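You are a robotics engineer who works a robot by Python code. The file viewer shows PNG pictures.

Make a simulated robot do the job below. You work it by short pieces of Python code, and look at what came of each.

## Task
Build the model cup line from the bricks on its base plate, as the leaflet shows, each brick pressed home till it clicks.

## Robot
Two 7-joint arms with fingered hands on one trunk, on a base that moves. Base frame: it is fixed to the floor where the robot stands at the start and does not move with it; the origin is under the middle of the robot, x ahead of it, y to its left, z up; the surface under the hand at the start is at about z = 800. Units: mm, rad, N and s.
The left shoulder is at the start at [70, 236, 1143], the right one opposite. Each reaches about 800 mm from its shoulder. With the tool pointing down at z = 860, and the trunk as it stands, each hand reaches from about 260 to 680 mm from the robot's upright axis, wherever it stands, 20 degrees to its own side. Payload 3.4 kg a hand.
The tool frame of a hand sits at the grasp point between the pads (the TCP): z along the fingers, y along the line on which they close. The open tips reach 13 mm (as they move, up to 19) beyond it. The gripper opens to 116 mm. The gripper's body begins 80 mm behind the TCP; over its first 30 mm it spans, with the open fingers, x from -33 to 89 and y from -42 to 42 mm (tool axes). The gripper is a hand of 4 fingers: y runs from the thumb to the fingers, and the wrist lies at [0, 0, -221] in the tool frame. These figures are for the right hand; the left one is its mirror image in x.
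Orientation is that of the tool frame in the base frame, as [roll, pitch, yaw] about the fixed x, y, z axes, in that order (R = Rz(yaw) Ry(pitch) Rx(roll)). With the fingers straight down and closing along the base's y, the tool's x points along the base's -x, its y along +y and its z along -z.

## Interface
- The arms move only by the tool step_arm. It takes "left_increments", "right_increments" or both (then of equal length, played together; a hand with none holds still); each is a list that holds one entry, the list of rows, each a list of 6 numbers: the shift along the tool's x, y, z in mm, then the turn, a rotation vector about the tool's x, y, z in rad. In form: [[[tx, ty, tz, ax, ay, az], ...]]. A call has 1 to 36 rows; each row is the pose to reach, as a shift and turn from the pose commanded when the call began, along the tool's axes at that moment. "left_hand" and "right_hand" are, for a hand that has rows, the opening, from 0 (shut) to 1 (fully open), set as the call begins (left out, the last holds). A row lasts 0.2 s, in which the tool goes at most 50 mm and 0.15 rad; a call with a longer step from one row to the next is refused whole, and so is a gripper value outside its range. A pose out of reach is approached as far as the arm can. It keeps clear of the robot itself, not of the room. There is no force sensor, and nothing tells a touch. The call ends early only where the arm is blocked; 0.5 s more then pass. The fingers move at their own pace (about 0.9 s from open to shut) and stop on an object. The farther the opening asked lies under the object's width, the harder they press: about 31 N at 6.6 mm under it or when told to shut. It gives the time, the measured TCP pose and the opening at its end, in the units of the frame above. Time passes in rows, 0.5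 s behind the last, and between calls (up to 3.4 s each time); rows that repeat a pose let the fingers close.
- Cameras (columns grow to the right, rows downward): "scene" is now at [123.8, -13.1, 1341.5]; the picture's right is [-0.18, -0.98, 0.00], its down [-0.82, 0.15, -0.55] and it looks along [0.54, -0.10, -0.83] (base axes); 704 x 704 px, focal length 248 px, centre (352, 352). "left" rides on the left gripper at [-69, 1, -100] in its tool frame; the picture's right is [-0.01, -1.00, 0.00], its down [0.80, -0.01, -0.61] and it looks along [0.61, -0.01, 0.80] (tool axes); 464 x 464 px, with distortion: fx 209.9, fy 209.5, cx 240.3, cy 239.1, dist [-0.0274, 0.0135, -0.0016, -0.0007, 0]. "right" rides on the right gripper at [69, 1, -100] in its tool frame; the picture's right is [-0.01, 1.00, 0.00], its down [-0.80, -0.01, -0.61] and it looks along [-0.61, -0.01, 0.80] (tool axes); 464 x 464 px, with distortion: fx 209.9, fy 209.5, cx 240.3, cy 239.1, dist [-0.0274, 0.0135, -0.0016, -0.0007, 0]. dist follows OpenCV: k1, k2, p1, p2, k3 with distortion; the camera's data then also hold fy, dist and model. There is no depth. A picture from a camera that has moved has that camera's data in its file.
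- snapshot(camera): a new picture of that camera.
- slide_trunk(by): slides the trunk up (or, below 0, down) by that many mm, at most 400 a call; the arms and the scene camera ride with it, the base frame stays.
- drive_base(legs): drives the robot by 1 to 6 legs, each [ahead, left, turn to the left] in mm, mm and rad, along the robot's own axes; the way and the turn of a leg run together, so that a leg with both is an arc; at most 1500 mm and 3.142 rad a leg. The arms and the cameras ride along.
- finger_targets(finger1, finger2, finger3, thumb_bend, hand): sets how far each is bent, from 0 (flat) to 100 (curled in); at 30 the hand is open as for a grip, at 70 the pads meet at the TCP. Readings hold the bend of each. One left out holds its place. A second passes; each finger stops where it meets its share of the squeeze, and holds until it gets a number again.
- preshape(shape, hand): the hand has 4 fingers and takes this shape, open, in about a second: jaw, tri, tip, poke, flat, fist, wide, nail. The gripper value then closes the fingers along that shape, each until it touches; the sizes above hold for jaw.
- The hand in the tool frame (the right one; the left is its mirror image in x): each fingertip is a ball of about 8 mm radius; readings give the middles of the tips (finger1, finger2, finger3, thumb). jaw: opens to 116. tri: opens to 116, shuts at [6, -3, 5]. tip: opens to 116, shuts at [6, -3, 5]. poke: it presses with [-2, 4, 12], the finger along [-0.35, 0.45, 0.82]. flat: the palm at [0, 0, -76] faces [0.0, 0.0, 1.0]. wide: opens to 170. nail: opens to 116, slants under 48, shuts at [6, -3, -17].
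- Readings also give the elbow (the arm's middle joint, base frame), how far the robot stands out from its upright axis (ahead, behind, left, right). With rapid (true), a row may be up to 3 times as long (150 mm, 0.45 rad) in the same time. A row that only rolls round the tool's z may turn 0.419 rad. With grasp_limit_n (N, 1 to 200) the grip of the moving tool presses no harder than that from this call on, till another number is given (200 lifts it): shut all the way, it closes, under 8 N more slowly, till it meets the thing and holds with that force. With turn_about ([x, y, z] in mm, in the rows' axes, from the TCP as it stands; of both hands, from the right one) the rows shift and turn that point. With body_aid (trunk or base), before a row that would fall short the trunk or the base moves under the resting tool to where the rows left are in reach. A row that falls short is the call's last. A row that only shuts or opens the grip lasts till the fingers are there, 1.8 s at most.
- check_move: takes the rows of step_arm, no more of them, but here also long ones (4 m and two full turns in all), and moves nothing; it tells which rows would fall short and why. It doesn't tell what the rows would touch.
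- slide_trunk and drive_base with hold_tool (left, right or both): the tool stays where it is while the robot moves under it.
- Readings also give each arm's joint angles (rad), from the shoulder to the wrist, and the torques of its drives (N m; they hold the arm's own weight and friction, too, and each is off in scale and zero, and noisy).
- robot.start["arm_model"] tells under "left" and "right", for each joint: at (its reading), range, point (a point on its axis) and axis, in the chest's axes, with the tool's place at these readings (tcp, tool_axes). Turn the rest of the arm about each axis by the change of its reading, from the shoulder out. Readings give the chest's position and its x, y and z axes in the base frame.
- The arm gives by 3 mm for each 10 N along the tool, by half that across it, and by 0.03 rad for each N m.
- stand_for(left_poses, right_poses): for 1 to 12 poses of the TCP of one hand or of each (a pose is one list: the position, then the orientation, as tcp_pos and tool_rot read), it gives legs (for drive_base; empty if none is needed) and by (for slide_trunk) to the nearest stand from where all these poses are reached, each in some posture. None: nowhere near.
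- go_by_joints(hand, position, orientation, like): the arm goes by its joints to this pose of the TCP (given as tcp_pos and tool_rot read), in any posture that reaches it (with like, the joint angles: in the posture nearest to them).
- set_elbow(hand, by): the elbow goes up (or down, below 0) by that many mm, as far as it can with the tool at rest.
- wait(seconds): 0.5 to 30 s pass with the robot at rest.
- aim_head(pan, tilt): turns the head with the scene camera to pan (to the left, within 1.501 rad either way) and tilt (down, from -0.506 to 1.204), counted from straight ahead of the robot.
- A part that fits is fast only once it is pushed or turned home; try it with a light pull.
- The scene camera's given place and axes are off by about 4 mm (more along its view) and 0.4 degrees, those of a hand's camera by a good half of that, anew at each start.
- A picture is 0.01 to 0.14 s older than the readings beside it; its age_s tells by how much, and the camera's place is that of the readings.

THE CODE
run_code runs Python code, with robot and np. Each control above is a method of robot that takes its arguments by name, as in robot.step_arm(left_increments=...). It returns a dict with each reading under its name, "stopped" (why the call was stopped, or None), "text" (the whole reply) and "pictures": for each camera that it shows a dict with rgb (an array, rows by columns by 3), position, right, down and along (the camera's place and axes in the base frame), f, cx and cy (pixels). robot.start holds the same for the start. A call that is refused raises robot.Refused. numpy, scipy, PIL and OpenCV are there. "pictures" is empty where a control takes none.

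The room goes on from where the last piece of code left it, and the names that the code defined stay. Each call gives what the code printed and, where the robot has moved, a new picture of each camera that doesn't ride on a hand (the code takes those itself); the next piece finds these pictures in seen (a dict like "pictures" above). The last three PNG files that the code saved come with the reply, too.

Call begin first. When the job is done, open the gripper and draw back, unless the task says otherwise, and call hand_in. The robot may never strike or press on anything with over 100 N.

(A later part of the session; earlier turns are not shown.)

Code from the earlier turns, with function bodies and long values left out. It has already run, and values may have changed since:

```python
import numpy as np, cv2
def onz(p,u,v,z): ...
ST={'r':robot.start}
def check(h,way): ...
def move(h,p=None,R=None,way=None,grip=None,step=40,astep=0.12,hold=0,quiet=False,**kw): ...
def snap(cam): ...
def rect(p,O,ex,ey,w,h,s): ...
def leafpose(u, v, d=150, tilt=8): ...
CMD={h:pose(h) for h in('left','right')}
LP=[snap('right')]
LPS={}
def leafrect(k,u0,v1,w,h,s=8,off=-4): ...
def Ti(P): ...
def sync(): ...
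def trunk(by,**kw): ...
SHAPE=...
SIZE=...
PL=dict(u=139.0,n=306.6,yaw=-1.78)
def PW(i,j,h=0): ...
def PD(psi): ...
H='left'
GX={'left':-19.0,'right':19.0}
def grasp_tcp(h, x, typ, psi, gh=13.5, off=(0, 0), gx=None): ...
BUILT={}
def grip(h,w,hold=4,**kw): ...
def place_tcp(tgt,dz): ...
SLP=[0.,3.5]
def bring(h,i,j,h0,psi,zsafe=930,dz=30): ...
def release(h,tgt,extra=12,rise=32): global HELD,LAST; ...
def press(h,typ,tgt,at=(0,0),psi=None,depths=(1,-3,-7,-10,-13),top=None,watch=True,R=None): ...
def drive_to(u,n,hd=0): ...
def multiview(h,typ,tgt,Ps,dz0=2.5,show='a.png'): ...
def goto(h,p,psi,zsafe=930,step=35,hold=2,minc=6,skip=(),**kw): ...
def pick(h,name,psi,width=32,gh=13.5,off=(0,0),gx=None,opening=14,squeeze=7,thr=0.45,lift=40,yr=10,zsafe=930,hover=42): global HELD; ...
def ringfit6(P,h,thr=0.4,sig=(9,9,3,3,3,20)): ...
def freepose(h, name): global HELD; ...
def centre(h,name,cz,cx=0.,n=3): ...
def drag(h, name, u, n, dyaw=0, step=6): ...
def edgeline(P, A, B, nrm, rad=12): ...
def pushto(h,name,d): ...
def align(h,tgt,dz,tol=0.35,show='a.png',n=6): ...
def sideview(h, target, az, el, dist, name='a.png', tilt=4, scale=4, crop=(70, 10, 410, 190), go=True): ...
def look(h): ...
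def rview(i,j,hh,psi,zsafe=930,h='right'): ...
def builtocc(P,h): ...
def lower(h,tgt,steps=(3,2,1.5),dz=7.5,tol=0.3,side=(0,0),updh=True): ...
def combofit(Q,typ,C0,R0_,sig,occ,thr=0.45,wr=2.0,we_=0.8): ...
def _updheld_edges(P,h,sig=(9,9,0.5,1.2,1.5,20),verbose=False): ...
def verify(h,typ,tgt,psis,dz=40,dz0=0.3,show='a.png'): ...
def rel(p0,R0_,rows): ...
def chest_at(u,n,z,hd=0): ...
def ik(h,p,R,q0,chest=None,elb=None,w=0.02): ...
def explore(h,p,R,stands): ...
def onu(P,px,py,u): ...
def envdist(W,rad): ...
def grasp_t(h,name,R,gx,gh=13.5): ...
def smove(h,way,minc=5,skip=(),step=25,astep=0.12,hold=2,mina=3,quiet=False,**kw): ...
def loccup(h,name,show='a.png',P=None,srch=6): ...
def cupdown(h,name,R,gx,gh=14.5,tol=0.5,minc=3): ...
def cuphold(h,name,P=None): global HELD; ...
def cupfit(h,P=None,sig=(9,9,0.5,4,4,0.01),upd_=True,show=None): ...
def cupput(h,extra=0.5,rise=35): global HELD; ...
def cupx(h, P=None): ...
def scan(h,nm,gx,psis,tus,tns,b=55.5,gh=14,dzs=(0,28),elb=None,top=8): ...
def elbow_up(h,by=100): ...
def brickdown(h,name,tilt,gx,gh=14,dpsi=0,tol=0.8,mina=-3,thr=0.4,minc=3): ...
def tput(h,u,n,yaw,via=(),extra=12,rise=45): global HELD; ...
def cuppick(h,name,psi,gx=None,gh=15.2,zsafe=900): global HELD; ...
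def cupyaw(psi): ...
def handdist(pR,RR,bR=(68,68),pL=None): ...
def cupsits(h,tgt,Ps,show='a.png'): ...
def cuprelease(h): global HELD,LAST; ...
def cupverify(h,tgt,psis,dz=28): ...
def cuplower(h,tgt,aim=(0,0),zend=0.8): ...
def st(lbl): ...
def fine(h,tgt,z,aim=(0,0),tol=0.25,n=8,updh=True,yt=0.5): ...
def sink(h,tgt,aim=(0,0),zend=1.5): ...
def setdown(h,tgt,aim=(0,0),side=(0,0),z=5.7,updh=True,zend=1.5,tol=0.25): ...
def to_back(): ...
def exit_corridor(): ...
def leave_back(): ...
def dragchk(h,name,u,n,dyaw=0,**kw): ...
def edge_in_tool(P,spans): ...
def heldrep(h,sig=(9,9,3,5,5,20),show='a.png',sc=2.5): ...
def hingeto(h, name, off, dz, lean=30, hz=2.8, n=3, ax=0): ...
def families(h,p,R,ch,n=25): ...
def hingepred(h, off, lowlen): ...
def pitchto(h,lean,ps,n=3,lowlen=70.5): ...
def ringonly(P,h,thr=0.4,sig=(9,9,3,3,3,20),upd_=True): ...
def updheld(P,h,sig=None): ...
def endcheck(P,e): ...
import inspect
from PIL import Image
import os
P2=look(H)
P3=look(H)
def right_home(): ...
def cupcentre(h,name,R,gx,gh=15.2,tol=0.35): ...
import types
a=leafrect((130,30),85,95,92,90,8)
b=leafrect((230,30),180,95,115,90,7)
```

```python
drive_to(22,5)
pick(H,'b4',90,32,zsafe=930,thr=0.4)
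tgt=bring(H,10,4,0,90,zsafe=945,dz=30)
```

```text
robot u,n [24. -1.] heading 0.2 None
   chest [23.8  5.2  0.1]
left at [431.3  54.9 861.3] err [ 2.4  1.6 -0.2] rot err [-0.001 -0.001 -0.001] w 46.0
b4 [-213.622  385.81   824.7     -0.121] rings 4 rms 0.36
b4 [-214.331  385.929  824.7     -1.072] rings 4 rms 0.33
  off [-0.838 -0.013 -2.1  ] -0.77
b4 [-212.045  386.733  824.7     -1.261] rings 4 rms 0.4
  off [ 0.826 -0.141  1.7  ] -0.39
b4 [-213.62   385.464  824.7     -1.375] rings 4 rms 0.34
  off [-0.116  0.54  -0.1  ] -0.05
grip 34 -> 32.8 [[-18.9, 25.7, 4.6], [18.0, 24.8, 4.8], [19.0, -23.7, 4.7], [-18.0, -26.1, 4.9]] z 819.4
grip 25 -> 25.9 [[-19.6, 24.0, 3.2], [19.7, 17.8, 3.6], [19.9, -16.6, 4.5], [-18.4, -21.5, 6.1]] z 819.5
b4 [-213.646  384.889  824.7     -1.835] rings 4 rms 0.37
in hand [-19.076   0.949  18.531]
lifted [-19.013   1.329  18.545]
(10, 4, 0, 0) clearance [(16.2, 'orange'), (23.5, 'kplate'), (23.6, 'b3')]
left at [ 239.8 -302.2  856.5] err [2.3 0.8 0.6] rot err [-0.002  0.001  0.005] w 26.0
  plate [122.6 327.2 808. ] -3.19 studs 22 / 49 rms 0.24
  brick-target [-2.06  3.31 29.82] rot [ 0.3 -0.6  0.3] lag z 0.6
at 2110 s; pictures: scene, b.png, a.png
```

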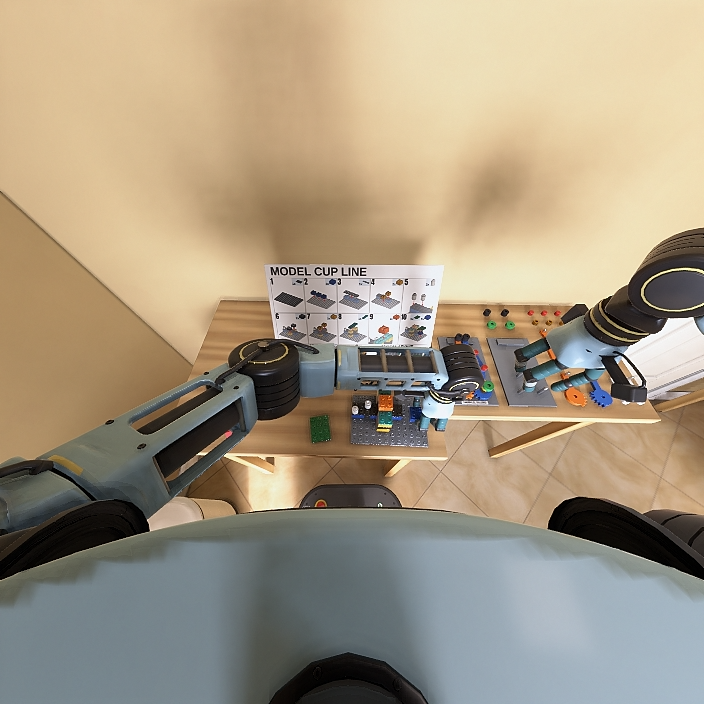

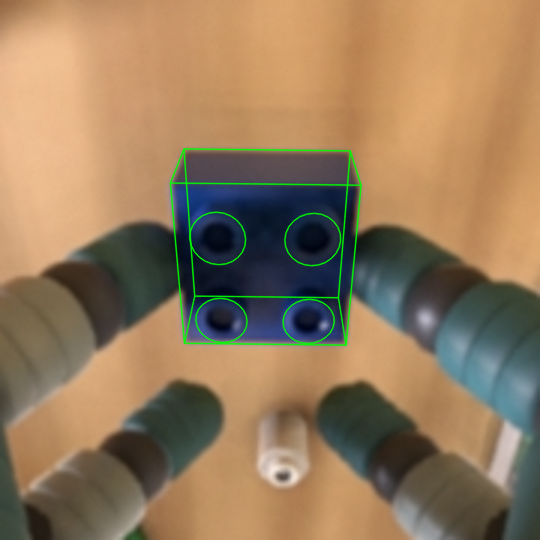

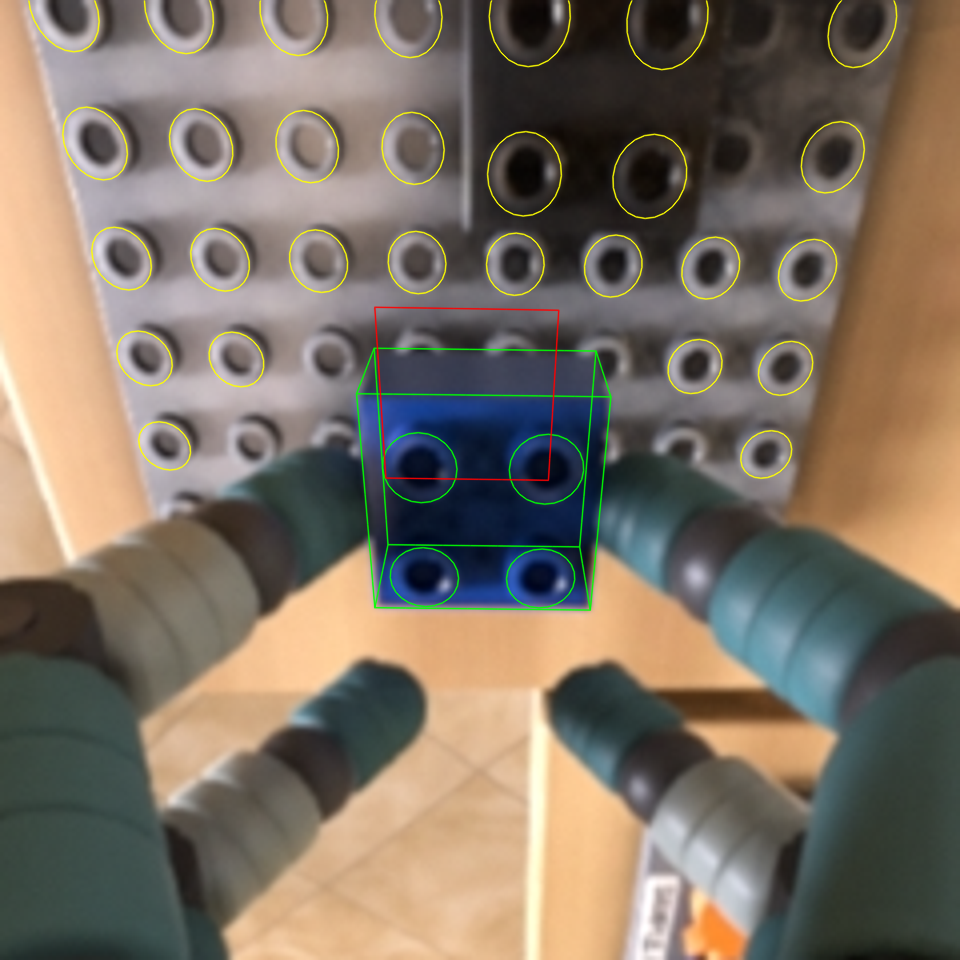

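```python
e=setdown(H,tgt); print(e)
```

```text
brick-target [-2.13  3.32 29.81] rot [ 0.4 -0.4  0.2] lag z 0.6
  held [-18.9    1.1   18.81] x [ 0.5  0.1 -0.3 -0.  -0.8 -0.3 -0.2] rms 0.45 4
  brick-target [ 0.77  0.47 29.76] rot [ 0.1 -1.  -0.6] lag z 19.3
  held [-19.38   1.2   18.8 ] x [-0.3 -0.1 -0.3 -0.5 -0.1  0.1 -0.1] rms 0.45 4
  brick-target [ 0.13 -0.19 21.8 ] rot [-0.5 -0.2 -0. ] lag z 25.6
  brick-target [ 0.06 -0.26 21.89] rot [-0.2 -0.1 -0.1] lag z 34.8
  brick-target [ 0.05 -0.27 21.89] rot [-0.2 -0.1 -0.1] lag z 34.8
  brick-target [ 0.1  -0.21 21.97] rot [ 0.3 -0.3 -0.2] lag z 46.2
  brick-target [ 0.03 -0.25 21.9 ] rot [ 0.1 -0.3 -0.1] lag z 57.5
  brick-target [ 0.12 -0.21 21.9 ] rot [-0.1 -0.3 -0.1] lag z 68.8
  brick-target [ 0.05 -0.18 21.92] rot [-0.4 -0.3  0. ] lag z 80.2
  brick-target [ 0.07 -0.28 21.89] rot [-0.2 -0.2 -0.2] lag z 91.5
  brick-target [ 0.02 -0.3  21.66] rot [ 0.9 -0.4 -0.1] lag z 102.9
  brick-target [ 0.02 -0.39 21.78] rot [ 0.4 -0.4 -0.1] lag z 114.0
  brick-target [ 0.02 -0.39 21.79] rot [ 0.4 -0.4 -0.1] lag z 114.0
  brick-target [ 0.08 -0.46 21.09] rot [ 0.3 -0.4 -0.1] lag z 115.2
  brick-target [ 0.1  -0.44 21.1 ] rot [ 0.3 -0.4 -0.1] lag z 116.3
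  brick-target [ 0.05  0.29 19.94] rot [ 0.3 -0.4 -0.1] lag z 116.5
  brick-target [ 0.09  0.33 18.8 ] rot [ 0.3 -0.4 -0.1] lag z 115.7
  brick-target [ 0.11  0.36 17.6 ] rot [ 0.2 -0.5 -0.1] lag z 116.8
  brick-target [ 0.15  0.33 16.87] rot [ 0.2 -0.5 -0.1] lag z 116.8
  brick-target [-0.74  0.21 15.14] rot [ 0.2 -0.5 -0.1] lag z 114.8
[-0.738  0.209 15.142]
at 2131 s; pictures: scene, a.png
```

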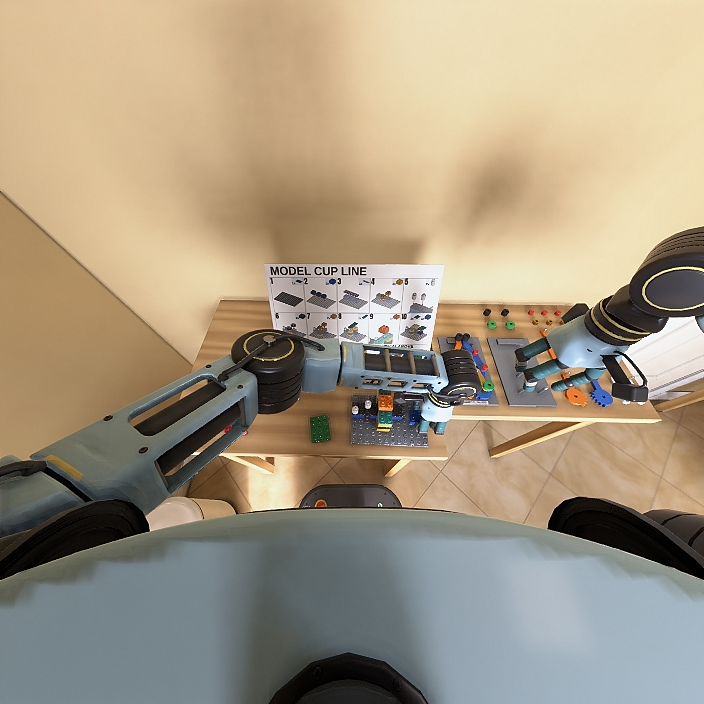

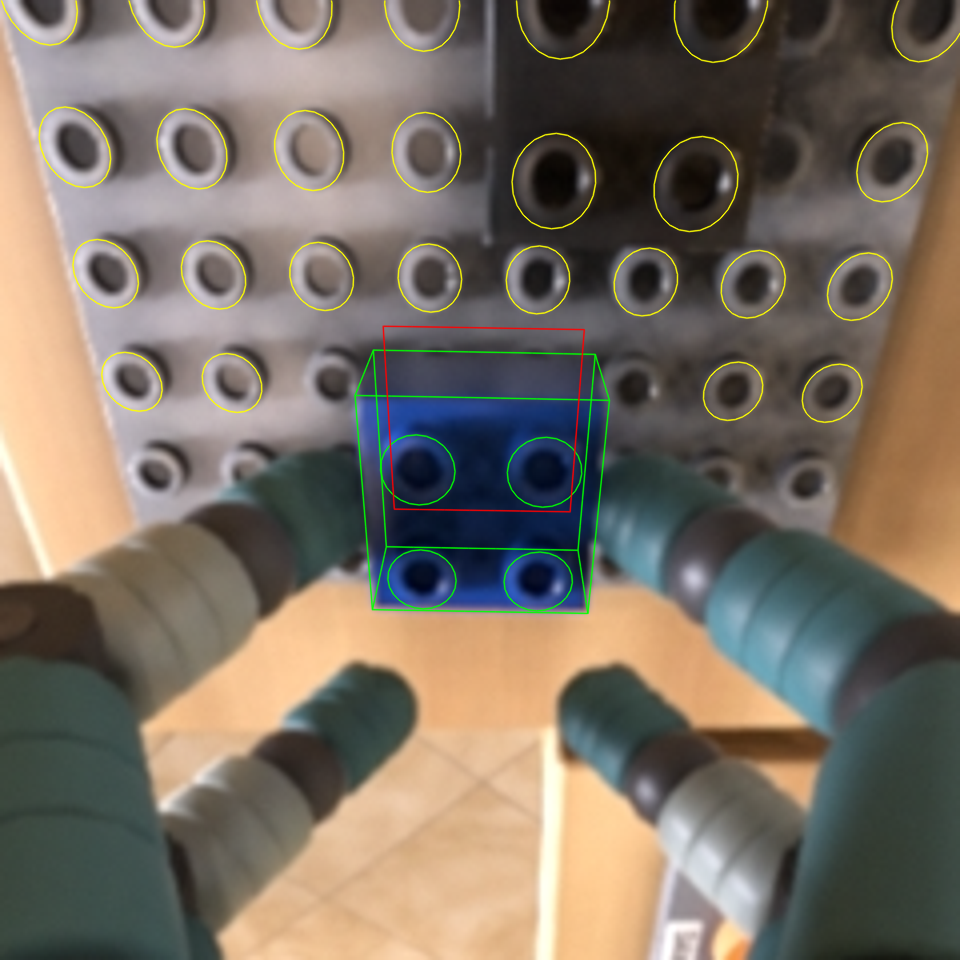

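```python
sync()
print([ (j['range']) for j in robot.start['arm_model']['left']['joints']] if 'joints' in robot.start['arm_model']['left'] else robot.start['arm_model']['left'])
p,R=CMD[H]
for dz in (2,5,10,14): print(dz,check(H,[(p-[0,0,dz],R)])[:330])
```

```text
{'at': [1.579, 0.74752, -1.11439, 1.85302, -1.4282, 2.01062, -0.43214], 'range': [[-1.15192, 2.96706], [-0.40143, 2.56563], [-2.56563, 2.56563], [0.03491, 2.51327], [-2.86234, 2.86234], [-2.00713, 2.00713], [-3.00197, 3.00197]], 'point': [[67.0, 169.7, 0.2], [67.0, 236.6, 0.2], [127.2, 292.3, 0.8], [285.0, 403.6, 15.1], [346.6, 337.3, 60.4], [424.5, 167.8, 148.7], [424.7, 167.8, 93.7]], 'axis': [[0.0, -1.0, 0.0004], [-0.0108, 0.0004, 0.9999], [-0.7333, -0.6798, -0.0076], [0.3093, -0.3236, -0.8942], [-0.3773, 0.8214, -0.4277], [0.908, 0.4189, 0.0036], [-0.0042, 0.0004, 1.0]], 'slides': [False, False, False, False, False, False, False], 'tcp': [425.4, 167.7, -72.7], 'tool_axes': [[-1.0, 0.0, -0.0042], [0.0, 1.0, -0.0004], [0.0042, -0.0004, -1.0]]}
2 every row is in reach
left fingertips at the last pose, as now bent (base frame): [[221.0, -275.0, 834.0], [211.0, -312.0, 835.0], [247.0, -327.0, 835.0], [262.0, -294.0, 834.0]]
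5 left hand would fall short: row 1 (row 1: the arm would meet the robot's body; short by 4.0 mm and 0.0 rad; the last pose is in reach with the trunk moved by -50.0 mm; with body_aid the robot looks for a place from which the rows are in reach)
left fingertips at the last pose, as now bent (base frame): [[221.0, -275.0, 831.0], [
10 left hand would fall short: row 1 (row 1: the arm would meet the robot's body; short by 9.0 mm and 0.0 rad; the last pose is in reach with the trunk moved by -50.0 mm; with body_aid the robot looks for a place from which the rows are in reach)
left fingertips at the last pose, as now bent (base frame): [[221.0, -275.0, 826.0], [
14 left hand would fall short: row 1 (row 1: the arm would meet the robot's body; short by 13.0 mm and 0.0 rad; the last pose is in reach with the trunk moved by -50.0 mm; with body_aid the robot looks for a place from which the rows are in reach)
left fingertips at the last pose, as now bent (base frame): [[221.0, -275.0, 822.0],
at 2131 s; pictures: scene
```

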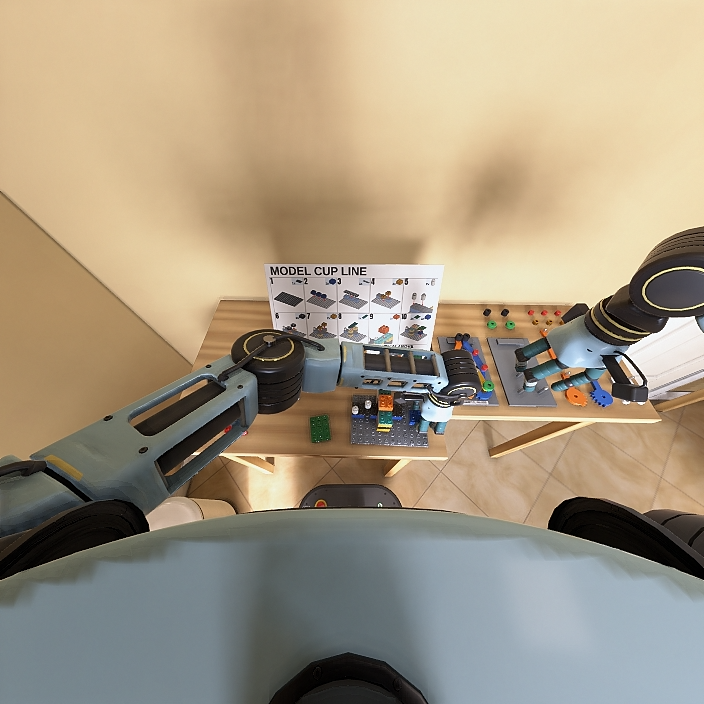

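```python
src=inspect.getsource(move).replace("        if r['stopped']:","        if 'short' in r['text'] and not r['stopped']:\n            CMD[h]=pose(h); print([l for l in r['text'].split(chr(10)) if 'short' in l]); raise Exception('fell short')\n        if r['stopped']:")
open('move_patch.py','w').write(src); exec(compile(src,'move_patch.py','exec'))
move(H,CMD[H][0]+[0,0,90],step=15,hold=2)
S=snap('scene') if 'snap' in globals() else None
print(type(S))
im=S['rgb'][420:530,230:520]; Image.fromarray(im).resize((1450,550),Image.BICUBIC).save('a.png')
for px in [(390,473),(385,477),(270,472)]: print(px,Ti(onz(S,*px,0)).round())
for z in (200,300,400): print(z,[Ti(onz(S,*px,z)).round() for px in [(352,485),(400,500),(303,500)]])
```

```text
left at [ 235.7 -301.8  931.2] err [-0.9  0.3  1.3] rot err [0. 0. 0.] w 24.6
<class 'dict'>
(390, 473) [222. 292.   0.]
(385, 477) [194. 273.   0.]
(270, 472) [-413.  296.    0.]
200 [array([ 22., 220., 200.]), array([229., 163., 200.]), array([-190.,  163.,  200.])]
300 [array([ 22., 213., 300.]), array([213., 160., 300.]), array([-173.,  160.,  300.])]
400 [array([ 22., 205., 400.]), array([196., 157., 400.]), array([-155.,  157.,  400.])]
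at 2132 s; pictures: scene, a.png
```

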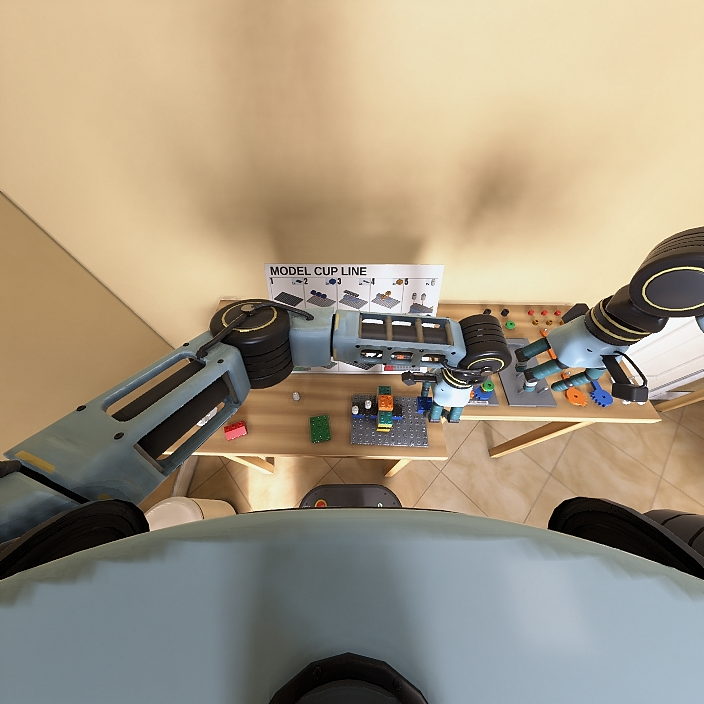

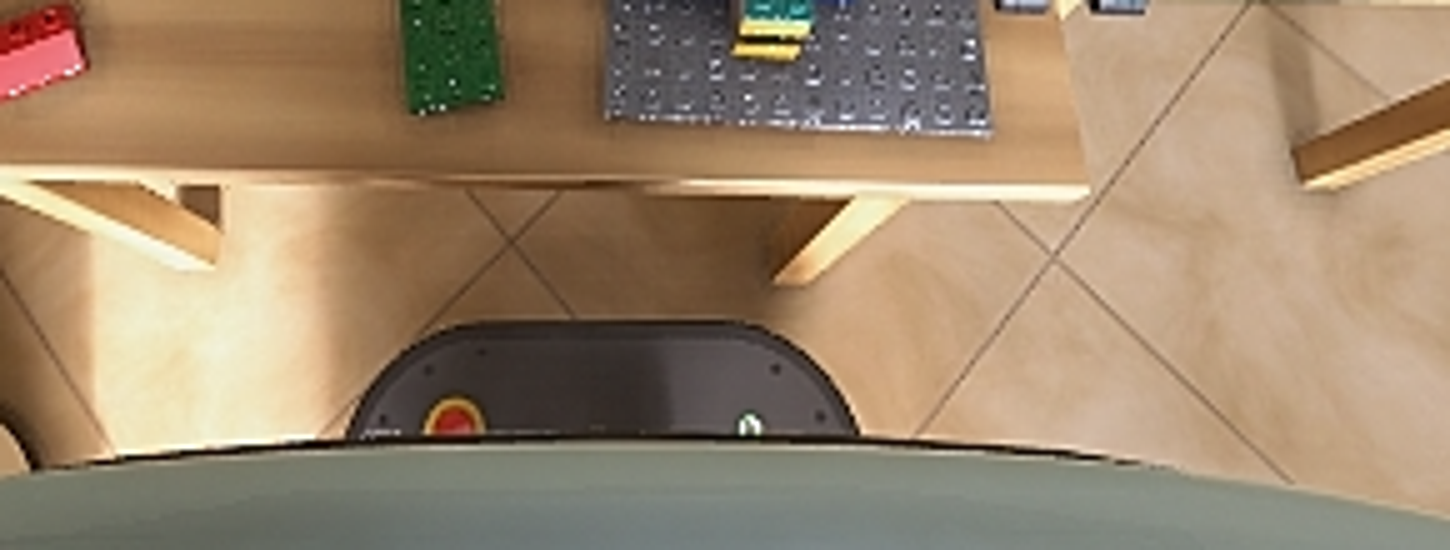

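```python
move(H,CMD[H][0]+[0,0,30],step=15,hold=1,quiet=True)
drive_to(88,5); trunk(1222-ST['r']['chest position'][2])
p,R=place_tcp(tgt,0)
print(check(H,[(p+[0,0,110],R),(p+[0,0,30],R),(p,R),(p-[0,0,15],R)])[:300])
```

```text
robot u,n [86.  5.] heading -0.3 None
   chest [90.9  4.3  0.1]
chest [-25.2, -83.6, 1223.0] None
every row is in reach
left fingertips at the last pose, as now bent (base frame): [[220.0, -275.0, 805.0], [210.0, -312.0, 806.0], [247.0, -326.0, 806.0], [262.0, -293.0, 805.0]]
at 2136 s; pictures: scene
```

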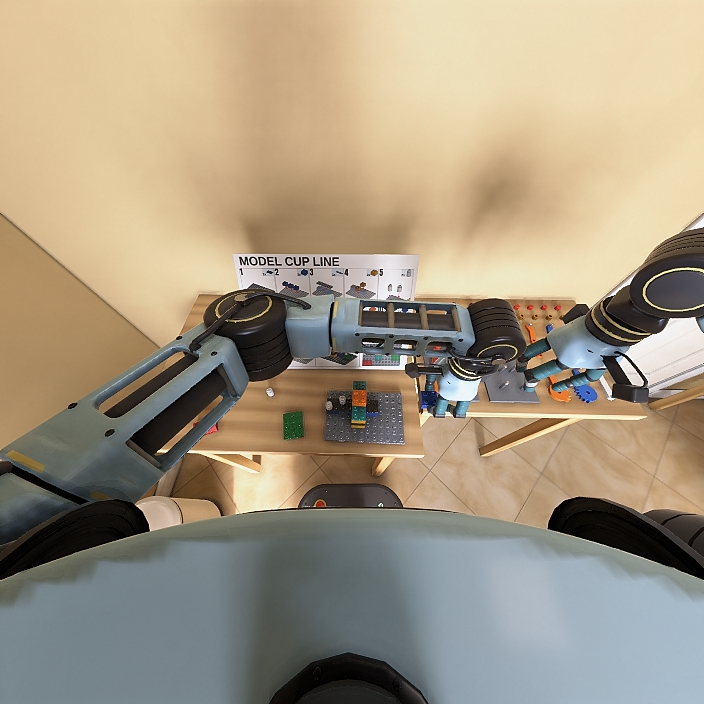

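```python
tgt=bring(H,10,4,0,90,zsafe=930,dz=30)
e=setdown(H,tgt); print(e)
```

```text
(10, 4, 0, 0) clearance [(16.6, 'orange'), (23.9, 'b3'), (23.9, 'kplate')]
left at [ 236.6 -302.9  855. ] err [ 0.4 -0.3 -1.2] rot err [ 0.001 -0.001 -0.004] w 24.6
  plate [122.8 328.4 806.9] -3.2 studs 21 / 49 rms 0.3
  brick-target [-0.28 -0.55 29.28] rot [ 0.6 -1.2 -0.3] lag z -1.2
  brick-target [-0.25 -0.56 29.28] rot [ 0.6 -1.3 -0.3] lag z -1.2
  held [-19.58   1.71  18.94] x [-0.2 -0.3 -0.4 -0.5 -0.2 -0.2  0.1] rms 0.39 4
  brick-target [-0.69 -0.91  9.63] rot [-0.7 -0.4 -0. ] lag z -0.5
code30:15: RuntimeWarning: invalid value encountered in cast
  cv2.polylines(im,[np.round(uv*16).astype(np.int32)],False,col,1,cv2.LINE_AA,4)
  brick-target [-0.9  -0.21  9.  ] rot [-1.2 -0.3 -0.5] lag z -1.0
  brick-target [-0.33 -0.01  9.58] rot [-0.6  0.6 -0.3] lag z -0.8
  brick-target [-0.3  -0.05  9.53] rot [-0.6  0.5 -0.2] lag z -0.8
  held [-19.46   1.74  19.02] x [ 0.4 -0.1 -0.5 -0.6 -0.3 -0.   0.1] rms 0.43 4
  brick-target [ 0.16 -0.23  6.31] rot [-0.7 -0.5 -0.2] lag z -0.2
  brick-target [ 0.16 -0.14  6.34] rot [-0.5 -0.6 -0.2] lag z 0.2
  brick-target [ 0.09 -0.18  6.37] rot [-0.6 -0.4 -0.2] lag z 0.7
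  brick-target [ 0.34 -0.21  5.34] rot [-0.6 -1.2  0.2] lag z -1.0
  brick-target [ 0.27 -0.22  5.3 ] rot [-0.6 -1.   0.2] lag z -1.0
  brick-target [0.06 0.78 5.73] rot [-0.3 -0.8 -0.1] lag z -1.0
  brick-target [0.08 0.76 5.69] rot [-0.3 -0.8 -0.1] lag z -1.0
  brick-target [0.08 0.76 5.69] rot [-0.3 -0.7 -0.1] lag z -1.0
  brick-target [ 0.01 -0.09  4.11] rot [-0.3 -0.8 -0. ] lag z -0.6
  brick-target [-0.06 -0.13  3.85] rot [-0.3 -0.8 -0.1] lag z 0.2
  brick-target [-0.19 -0.17  2.65] rot [-0.4 -0.8 -0.1] lag z 0.8
  brick-target [-0.27  0.36  1.64] rot [-0.3 -0.7 -0.1] lag z 0.8
[-0.267  0.362  1.644]
at 2152 s; pictures: scene, a.png
```

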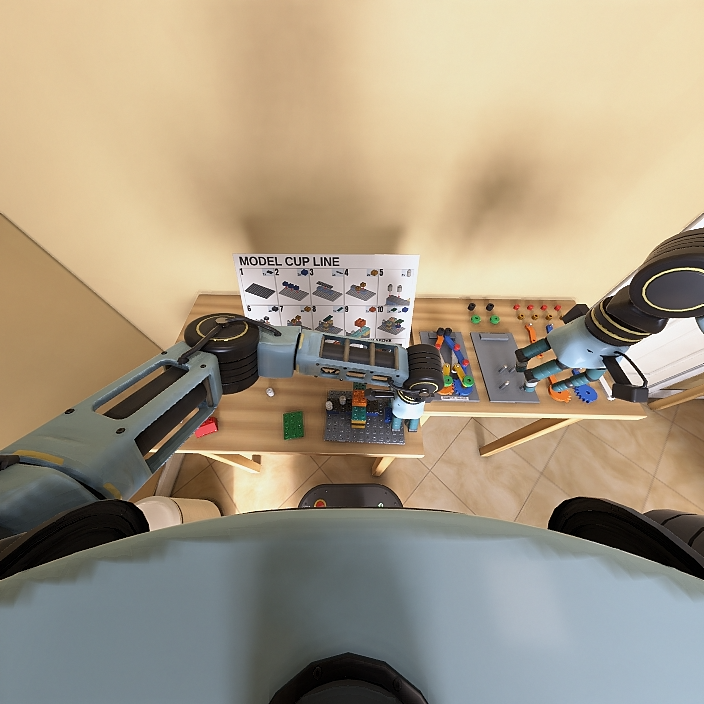

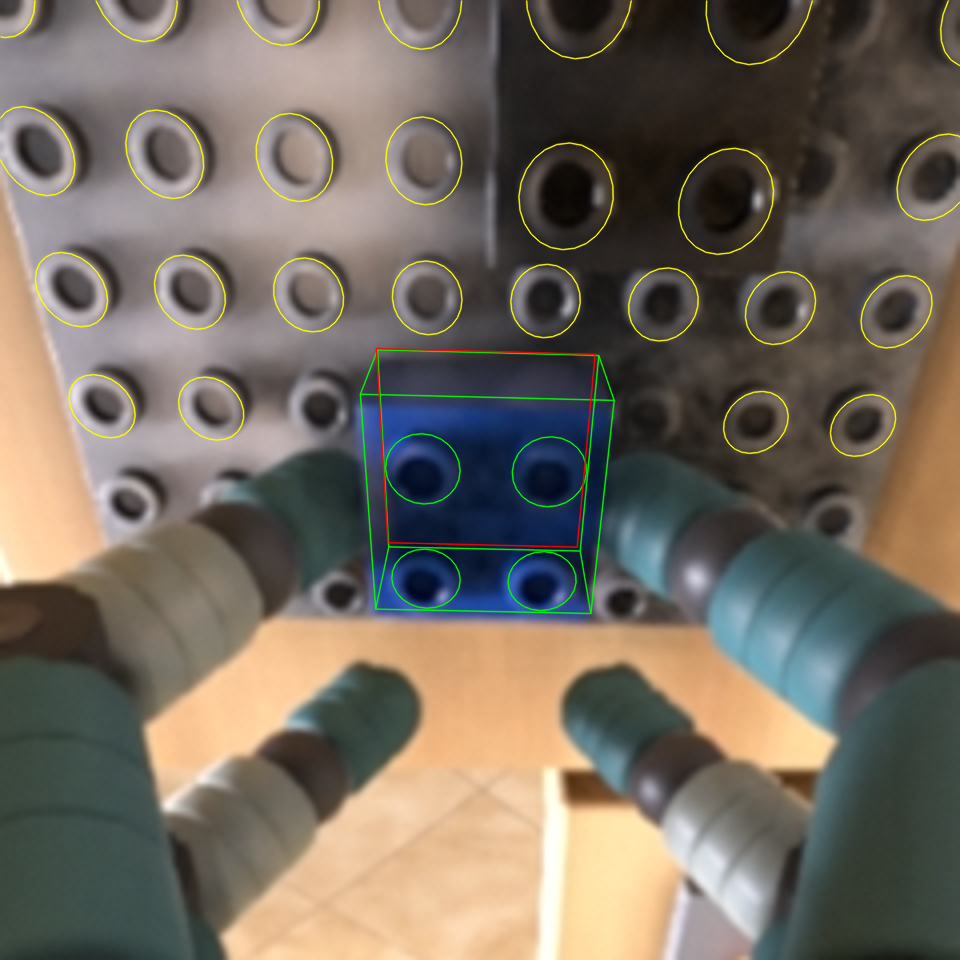

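```python
e,x,P1=release(H,tgt,rise=38)
def overc(h,i,j,hh,psi,dz=36,zs=None):
    R=PD(psi); p=PW(i,j,hh+dz)-R@np.array([GX[h],0,0]); goto(h,p,psi+PL['yaw'],zsafe=(p[2]+10 if zs is None else zs),quiet=True,hold=3,minc=8); return look(h)
P2=overc(H,10,4,19.2,135); P3=overc(H,10,4,19.2,180)
print(multiview(H,'22',tgt,[P1,P2,P3],2.8,'a.png'))
```

```text
grip 44 -> 44.6 [[-19.0, 29.3, 3.6], [18.3, 30.1, 3.7], [18.9, -30.2, 4.3], [-18.1, -30.0, 5.0]] z 827.3
  sits [0.25 0.71 2.5 ] rot [ 2.1 -0.2  0.7] rms 0.29 51 ring heights [2.7, 2.3, 2.7, 2.8] studs 25
  path clearance (14.8, 'kplate', array([200., 338., 863.]))
  path clearance (6.0, 'orange', array([187., 344., 863.]))
Traceback (most recent call last):
  File "code245", line 4, in <module>
    P2=overc(H,10,4,19.2,135); P3=overc(H,10,4,19.2,180)
                                  ~~~~~^^^^^^^^^^^^^^^^^
  File "code245", line 3, in overc
    R=PD(psi); p=PW(i,j,hh+dz)-R@np.array([GX[h],0,0]); goto(h,p,psi+PL['yaw'],zsafe=(p[2]+10 if zs is None else zs),quiet=True,hold=3,minc=8); return look(h)
                                                        ~~~~^^^^^^^^^^^^^^^^^^^^^^^^^^^^^^^^^^^^^^^^^^^^^^^^^^^^^^^^^^^^^^^^^^^^^^^^^^^^^^^^^^
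  File "code72", line 27, in goto
    if c[0]<minc: raise Exception('path too tight')
                  ^^^^^^^^^^^^^^^^^^^^^^^^^^^^^^^^^
Exception: path too tight
at 2158 s; pictures: scene, b.png
```

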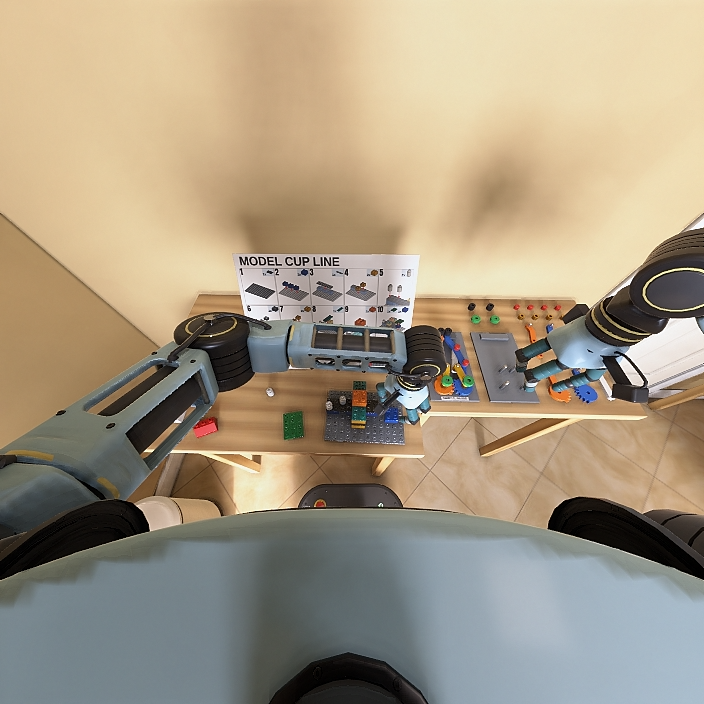

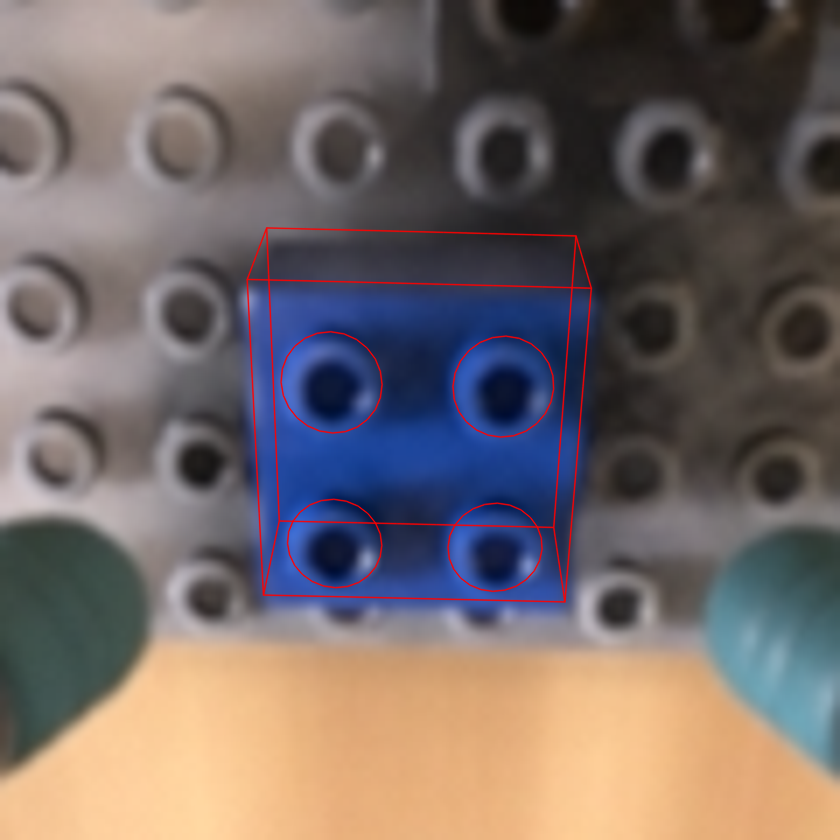

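```python
P3=overc(H,10,4,19.2,55)
e,rv=multiview(H,'22',tgt,[P1,P2,P3],2.8,'a.png')
```

```text
views 3 edges [-0.12  0.26  3.37] rot [0.5 0.1 0.5] rms 0.49 | rings [-0.25 -0.29  4.02] [3.9, 3.2, 5.0, 4.0]
at 2161 s; pictures: scene, a.png
```

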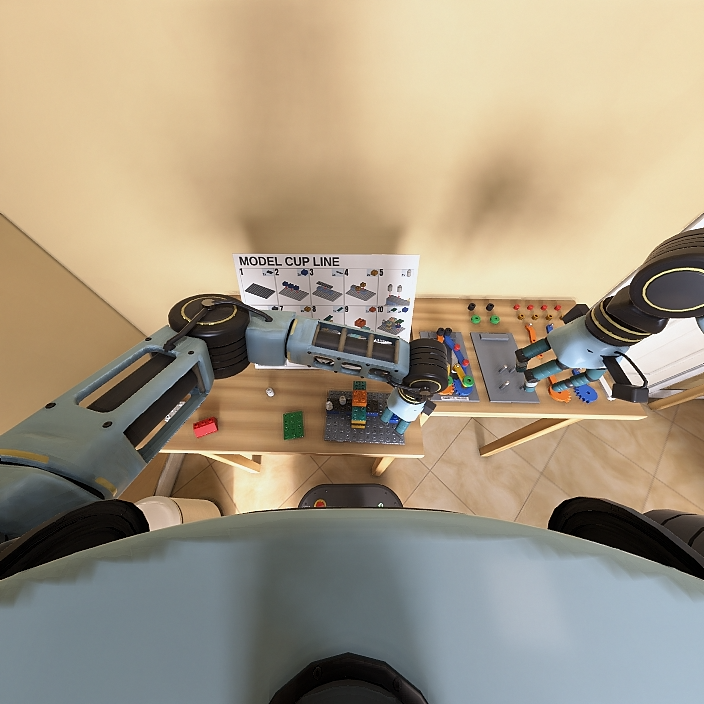

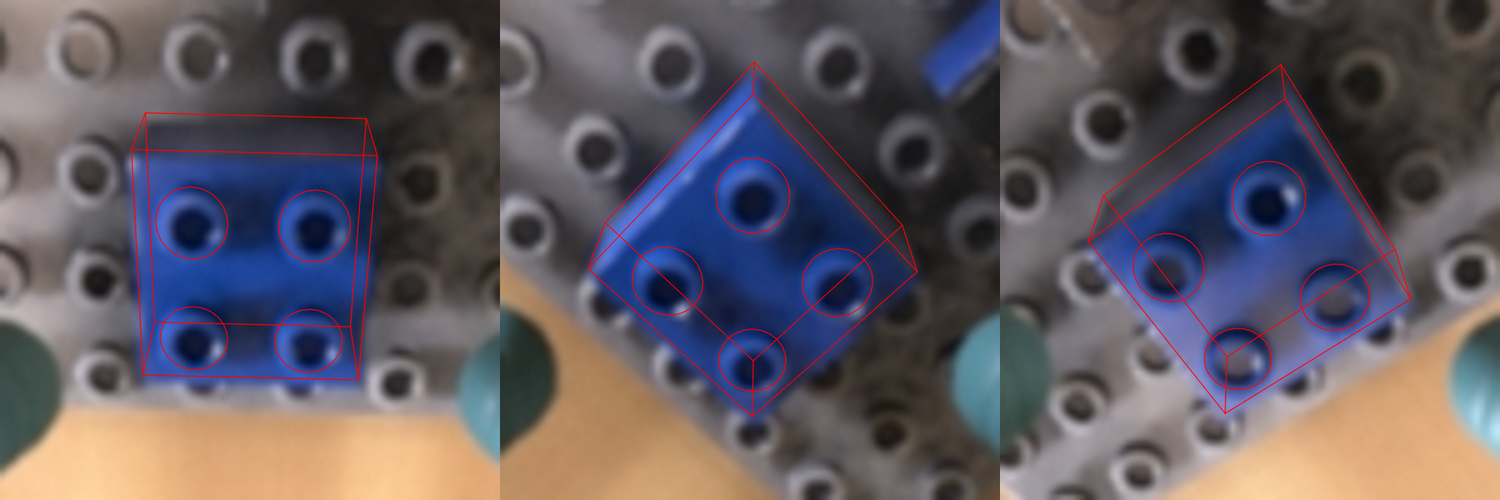

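```python
overc(H,10,4,19.2,90)
press(H,'22',tgt,psi=90,watch=False); grip(H,46)
Ps=[overc(H,10,4,19.2,ps) for ps in (90,135,70)]
e,rv=multiview(H,'22',tgt,Ps,0.5,'a.png')
```

```text
press 1 z-z0 3.4 [8.96, -1.94, 4.1, 1.36] [ 0.6 -0.6]
 press -3 z-z0 1.1 [8.72, -2.45, 3.7, 1.05] [-0.3 -0.1]
 press -7 z-z0 -1.6 [6.82, -1.39, 1.77, 0.41] [-1.  -0.8]
 press -10 z-z0 -2.1 [4.87, -0.05, -0.65, -0.37] [-0.9 -1.3]
 press -13 z-z0 -2.3 [2.9, 0.29, -2.06, -1.16] [-0.2 -1.1]
grip 46 -> 45.6 [[-19.4, 31.1, 5.1], [18.9, 31.4, 5.3], [19.2, -31.8, 5.3], [-18.7, -30.8, 4.9]] z 858.4
  path clearance (14.4, 'kplate', array([200., 338., 863.]))
  views 3 edges [-0.16  0.7  -0.37] rot [1.7 0.8 0.2] rms 0.43 | rings [-0.24 -0.23  0.53] [0.8, -0.3, 1.6, 0.0]
at 2181 s; pictures: scene, a.png
```

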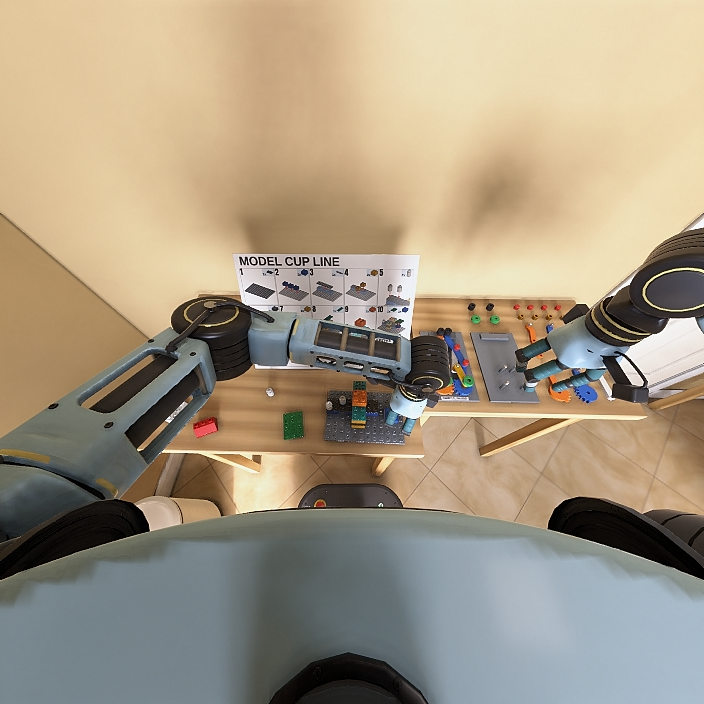

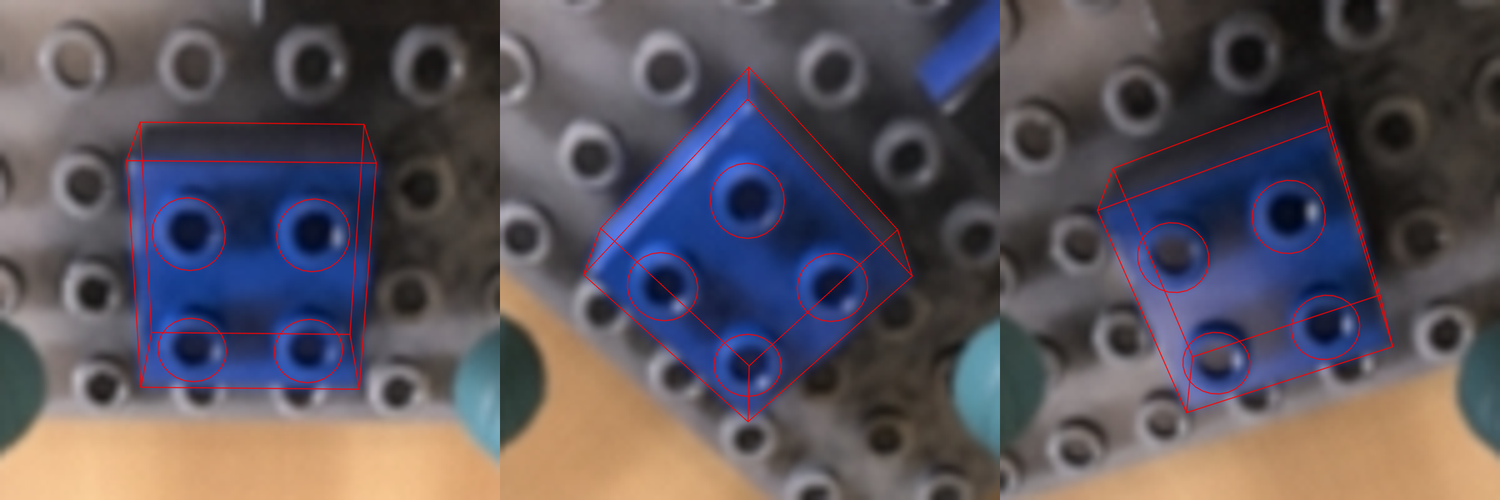

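```python
BUILT['b4']=('22',10,4,0,0)
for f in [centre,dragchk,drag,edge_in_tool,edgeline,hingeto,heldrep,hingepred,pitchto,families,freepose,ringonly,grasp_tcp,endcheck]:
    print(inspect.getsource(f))
print(SIZE, SHAPE['34'], SHAPE['32'], SHAPE['slope'], SLP)
```

```text
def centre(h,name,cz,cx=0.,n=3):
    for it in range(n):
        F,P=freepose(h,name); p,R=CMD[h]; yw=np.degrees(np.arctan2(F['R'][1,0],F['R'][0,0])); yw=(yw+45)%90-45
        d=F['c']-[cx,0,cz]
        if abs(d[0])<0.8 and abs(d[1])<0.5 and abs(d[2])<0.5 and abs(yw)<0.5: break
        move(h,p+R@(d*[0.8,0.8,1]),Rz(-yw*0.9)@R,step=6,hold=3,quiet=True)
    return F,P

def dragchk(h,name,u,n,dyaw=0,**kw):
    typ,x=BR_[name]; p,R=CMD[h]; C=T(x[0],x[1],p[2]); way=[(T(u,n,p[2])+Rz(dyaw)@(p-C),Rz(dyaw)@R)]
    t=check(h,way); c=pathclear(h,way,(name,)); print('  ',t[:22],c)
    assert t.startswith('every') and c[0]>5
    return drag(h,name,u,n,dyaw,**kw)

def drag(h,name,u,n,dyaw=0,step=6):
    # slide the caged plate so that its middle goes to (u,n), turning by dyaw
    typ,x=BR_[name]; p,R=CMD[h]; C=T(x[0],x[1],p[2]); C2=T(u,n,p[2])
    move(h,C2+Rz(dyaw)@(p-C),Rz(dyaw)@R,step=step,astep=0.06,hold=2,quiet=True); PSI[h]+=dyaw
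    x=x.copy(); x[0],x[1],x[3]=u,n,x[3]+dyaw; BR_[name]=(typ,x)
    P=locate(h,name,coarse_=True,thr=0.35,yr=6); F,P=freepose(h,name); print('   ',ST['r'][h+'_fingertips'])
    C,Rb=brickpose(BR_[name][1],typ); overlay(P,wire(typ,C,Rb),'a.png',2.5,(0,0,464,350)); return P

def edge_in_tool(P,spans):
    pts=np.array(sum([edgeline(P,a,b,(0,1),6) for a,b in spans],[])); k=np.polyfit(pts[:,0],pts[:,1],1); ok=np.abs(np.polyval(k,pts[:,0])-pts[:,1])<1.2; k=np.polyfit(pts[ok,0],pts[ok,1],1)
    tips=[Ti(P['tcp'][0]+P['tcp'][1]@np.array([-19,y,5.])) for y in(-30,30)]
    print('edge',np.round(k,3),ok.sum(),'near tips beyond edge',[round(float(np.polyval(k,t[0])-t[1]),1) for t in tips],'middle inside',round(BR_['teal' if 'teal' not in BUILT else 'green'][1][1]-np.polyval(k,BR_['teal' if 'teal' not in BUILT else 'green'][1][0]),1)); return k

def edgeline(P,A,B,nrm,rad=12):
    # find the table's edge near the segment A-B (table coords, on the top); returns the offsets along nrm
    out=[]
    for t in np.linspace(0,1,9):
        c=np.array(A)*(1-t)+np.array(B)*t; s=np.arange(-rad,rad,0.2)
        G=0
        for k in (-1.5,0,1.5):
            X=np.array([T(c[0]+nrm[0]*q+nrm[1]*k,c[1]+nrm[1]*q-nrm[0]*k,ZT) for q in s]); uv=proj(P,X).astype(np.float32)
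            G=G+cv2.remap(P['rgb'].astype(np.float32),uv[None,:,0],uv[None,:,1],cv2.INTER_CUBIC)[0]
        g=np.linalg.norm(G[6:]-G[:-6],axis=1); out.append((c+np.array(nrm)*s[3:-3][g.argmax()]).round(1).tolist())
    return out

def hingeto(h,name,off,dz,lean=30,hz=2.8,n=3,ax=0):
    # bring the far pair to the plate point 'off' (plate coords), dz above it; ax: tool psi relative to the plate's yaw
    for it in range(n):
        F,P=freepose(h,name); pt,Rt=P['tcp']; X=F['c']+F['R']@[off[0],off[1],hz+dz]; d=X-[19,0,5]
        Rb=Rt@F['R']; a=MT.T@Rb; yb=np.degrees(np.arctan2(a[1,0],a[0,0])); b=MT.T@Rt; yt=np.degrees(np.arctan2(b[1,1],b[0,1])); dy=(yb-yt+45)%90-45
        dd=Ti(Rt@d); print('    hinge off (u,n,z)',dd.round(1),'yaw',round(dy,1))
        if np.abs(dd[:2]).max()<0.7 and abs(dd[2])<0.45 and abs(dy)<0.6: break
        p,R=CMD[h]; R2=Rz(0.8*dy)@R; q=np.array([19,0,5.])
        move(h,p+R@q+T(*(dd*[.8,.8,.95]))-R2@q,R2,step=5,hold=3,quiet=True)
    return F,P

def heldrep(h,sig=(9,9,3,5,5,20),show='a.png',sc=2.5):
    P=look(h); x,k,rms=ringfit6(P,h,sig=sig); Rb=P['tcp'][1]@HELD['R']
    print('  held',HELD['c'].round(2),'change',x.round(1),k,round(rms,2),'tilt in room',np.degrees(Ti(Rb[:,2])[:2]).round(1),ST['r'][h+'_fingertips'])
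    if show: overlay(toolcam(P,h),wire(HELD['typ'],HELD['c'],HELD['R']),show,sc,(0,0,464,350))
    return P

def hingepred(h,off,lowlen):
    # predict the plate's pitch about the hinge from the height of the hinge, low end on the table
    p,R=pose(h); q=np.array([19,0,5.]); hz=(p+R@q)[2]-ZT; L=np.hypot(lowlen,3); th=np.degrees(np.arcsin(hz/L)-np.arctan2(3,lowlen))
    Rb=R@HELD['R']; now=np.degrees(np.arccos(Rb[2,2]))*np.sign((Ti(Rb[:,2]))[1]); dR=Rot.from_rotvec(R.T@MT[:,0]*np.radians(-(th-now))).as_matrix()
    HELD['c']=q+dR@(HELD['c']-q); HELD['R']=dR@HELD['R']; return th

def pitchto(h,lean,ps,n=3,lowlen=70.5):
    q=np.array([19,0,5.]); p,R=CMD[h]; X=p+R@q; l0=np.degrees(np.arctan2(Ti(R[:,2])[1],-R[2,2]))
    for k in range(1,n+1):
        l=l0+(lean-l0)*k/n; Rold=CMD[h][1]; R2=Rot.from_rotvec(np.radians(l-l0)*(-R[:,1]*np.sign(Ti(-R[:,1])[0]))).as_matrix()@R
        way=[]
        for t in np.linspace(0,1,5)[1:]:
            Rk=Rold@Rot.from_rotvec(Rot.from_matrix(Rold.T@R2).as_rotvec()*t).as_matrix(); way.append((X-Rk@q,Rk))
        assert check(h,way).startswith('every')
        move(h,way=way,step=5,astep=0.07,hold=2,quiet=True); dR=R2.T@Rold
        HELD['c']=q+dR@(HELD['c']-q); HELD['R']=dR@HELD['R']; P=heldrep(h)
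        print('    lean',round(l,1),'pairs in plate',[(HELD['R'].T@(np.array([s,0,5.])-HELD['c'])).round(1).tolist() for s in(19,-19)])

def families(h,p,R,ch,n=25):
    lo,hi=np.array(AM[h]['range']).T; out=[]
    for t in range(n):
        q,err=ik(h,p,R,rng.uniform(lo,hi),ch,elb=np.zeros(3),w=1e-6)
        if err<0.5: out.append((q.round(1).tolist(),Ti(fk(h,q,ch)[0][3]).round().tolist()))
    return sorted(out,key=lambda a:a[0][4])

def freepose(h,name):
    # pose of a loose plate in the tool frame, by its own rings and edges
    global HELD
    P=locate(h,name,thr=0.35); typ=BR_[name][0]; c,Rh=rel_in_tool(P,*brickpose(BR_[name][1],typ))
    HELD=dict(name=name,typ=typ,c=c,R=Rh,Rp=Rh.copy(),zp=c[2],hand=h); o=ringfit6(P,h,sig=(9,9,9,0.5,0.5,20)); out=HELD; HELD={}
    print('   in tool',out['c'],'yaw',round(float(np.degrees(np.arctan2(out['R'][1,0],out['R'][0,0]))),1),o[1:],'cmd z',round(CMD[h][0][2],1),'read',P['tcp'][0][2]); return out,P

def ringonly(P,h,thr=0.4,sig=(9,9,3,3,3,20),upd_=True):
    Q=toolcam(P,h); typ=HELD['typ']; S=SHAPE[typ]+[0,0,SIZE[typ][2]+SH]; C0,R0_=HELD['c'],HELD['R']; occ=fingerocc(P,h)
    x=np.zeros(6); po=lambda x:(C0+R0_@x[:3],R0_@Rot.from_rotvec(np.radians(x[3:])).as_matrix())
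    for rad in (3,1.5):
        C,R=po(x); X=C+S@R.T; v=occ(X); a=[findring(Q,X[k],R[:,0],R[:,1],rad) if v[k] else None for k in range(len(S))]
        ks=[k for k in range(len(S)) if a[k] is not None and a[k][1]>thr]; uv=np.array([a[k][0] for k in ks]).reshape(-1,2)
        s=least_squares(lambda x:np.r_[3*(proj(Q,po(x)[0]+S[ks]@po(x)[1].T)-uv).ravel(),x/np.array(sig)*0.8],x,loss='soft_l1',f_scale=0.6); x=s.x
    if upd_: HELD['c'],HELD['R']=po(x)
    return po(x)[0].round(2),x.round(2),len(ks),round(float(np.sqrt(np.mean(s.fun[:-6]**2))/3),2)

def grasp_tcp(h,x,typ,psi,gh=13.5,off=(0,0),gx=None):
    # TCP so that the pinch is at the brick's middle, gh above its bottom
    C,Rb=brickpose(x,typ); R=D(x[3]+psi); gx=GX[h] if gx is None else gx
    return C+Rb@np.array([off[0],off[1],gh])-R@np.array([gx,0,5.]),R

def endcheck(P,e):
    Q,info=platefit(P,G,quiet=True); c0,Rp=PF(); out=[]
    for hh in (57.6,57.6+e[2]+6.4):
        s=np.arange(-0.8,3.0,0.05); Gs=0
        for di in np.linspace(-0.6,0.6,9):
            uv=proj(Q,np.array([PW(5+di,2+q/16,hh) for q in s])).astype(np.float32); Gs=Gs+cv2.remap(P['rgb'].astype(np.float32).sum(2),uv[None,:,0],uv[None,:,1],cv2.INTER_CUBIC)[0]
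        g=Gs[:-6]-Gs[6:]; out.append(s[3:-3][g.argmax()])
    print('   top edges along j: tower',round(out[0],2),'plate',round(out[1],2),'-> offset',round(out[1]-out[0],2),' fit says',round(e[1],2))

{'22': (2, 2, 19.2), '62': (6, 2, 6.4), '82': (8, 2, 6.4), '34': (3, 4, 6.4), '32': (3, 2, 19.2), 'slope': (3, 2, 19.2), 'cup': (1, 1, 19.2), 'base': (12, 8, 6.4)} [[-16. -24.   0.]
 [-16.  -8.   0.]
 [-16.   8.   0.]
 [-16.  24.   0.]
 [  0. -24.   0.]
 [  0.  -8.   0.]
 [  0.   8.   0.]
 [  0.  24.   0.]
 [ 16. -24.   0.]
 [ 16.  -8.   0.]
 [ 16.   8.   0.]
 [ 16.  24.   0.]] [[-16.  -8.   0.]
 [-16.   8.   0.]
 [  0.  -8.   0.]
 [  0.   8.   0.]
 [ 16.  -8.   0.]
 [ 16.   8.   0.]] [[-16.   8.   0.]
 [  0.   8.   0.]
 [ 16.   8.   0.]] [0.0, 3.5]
at 2181 s; pictures: none, as the robot has not moved
```

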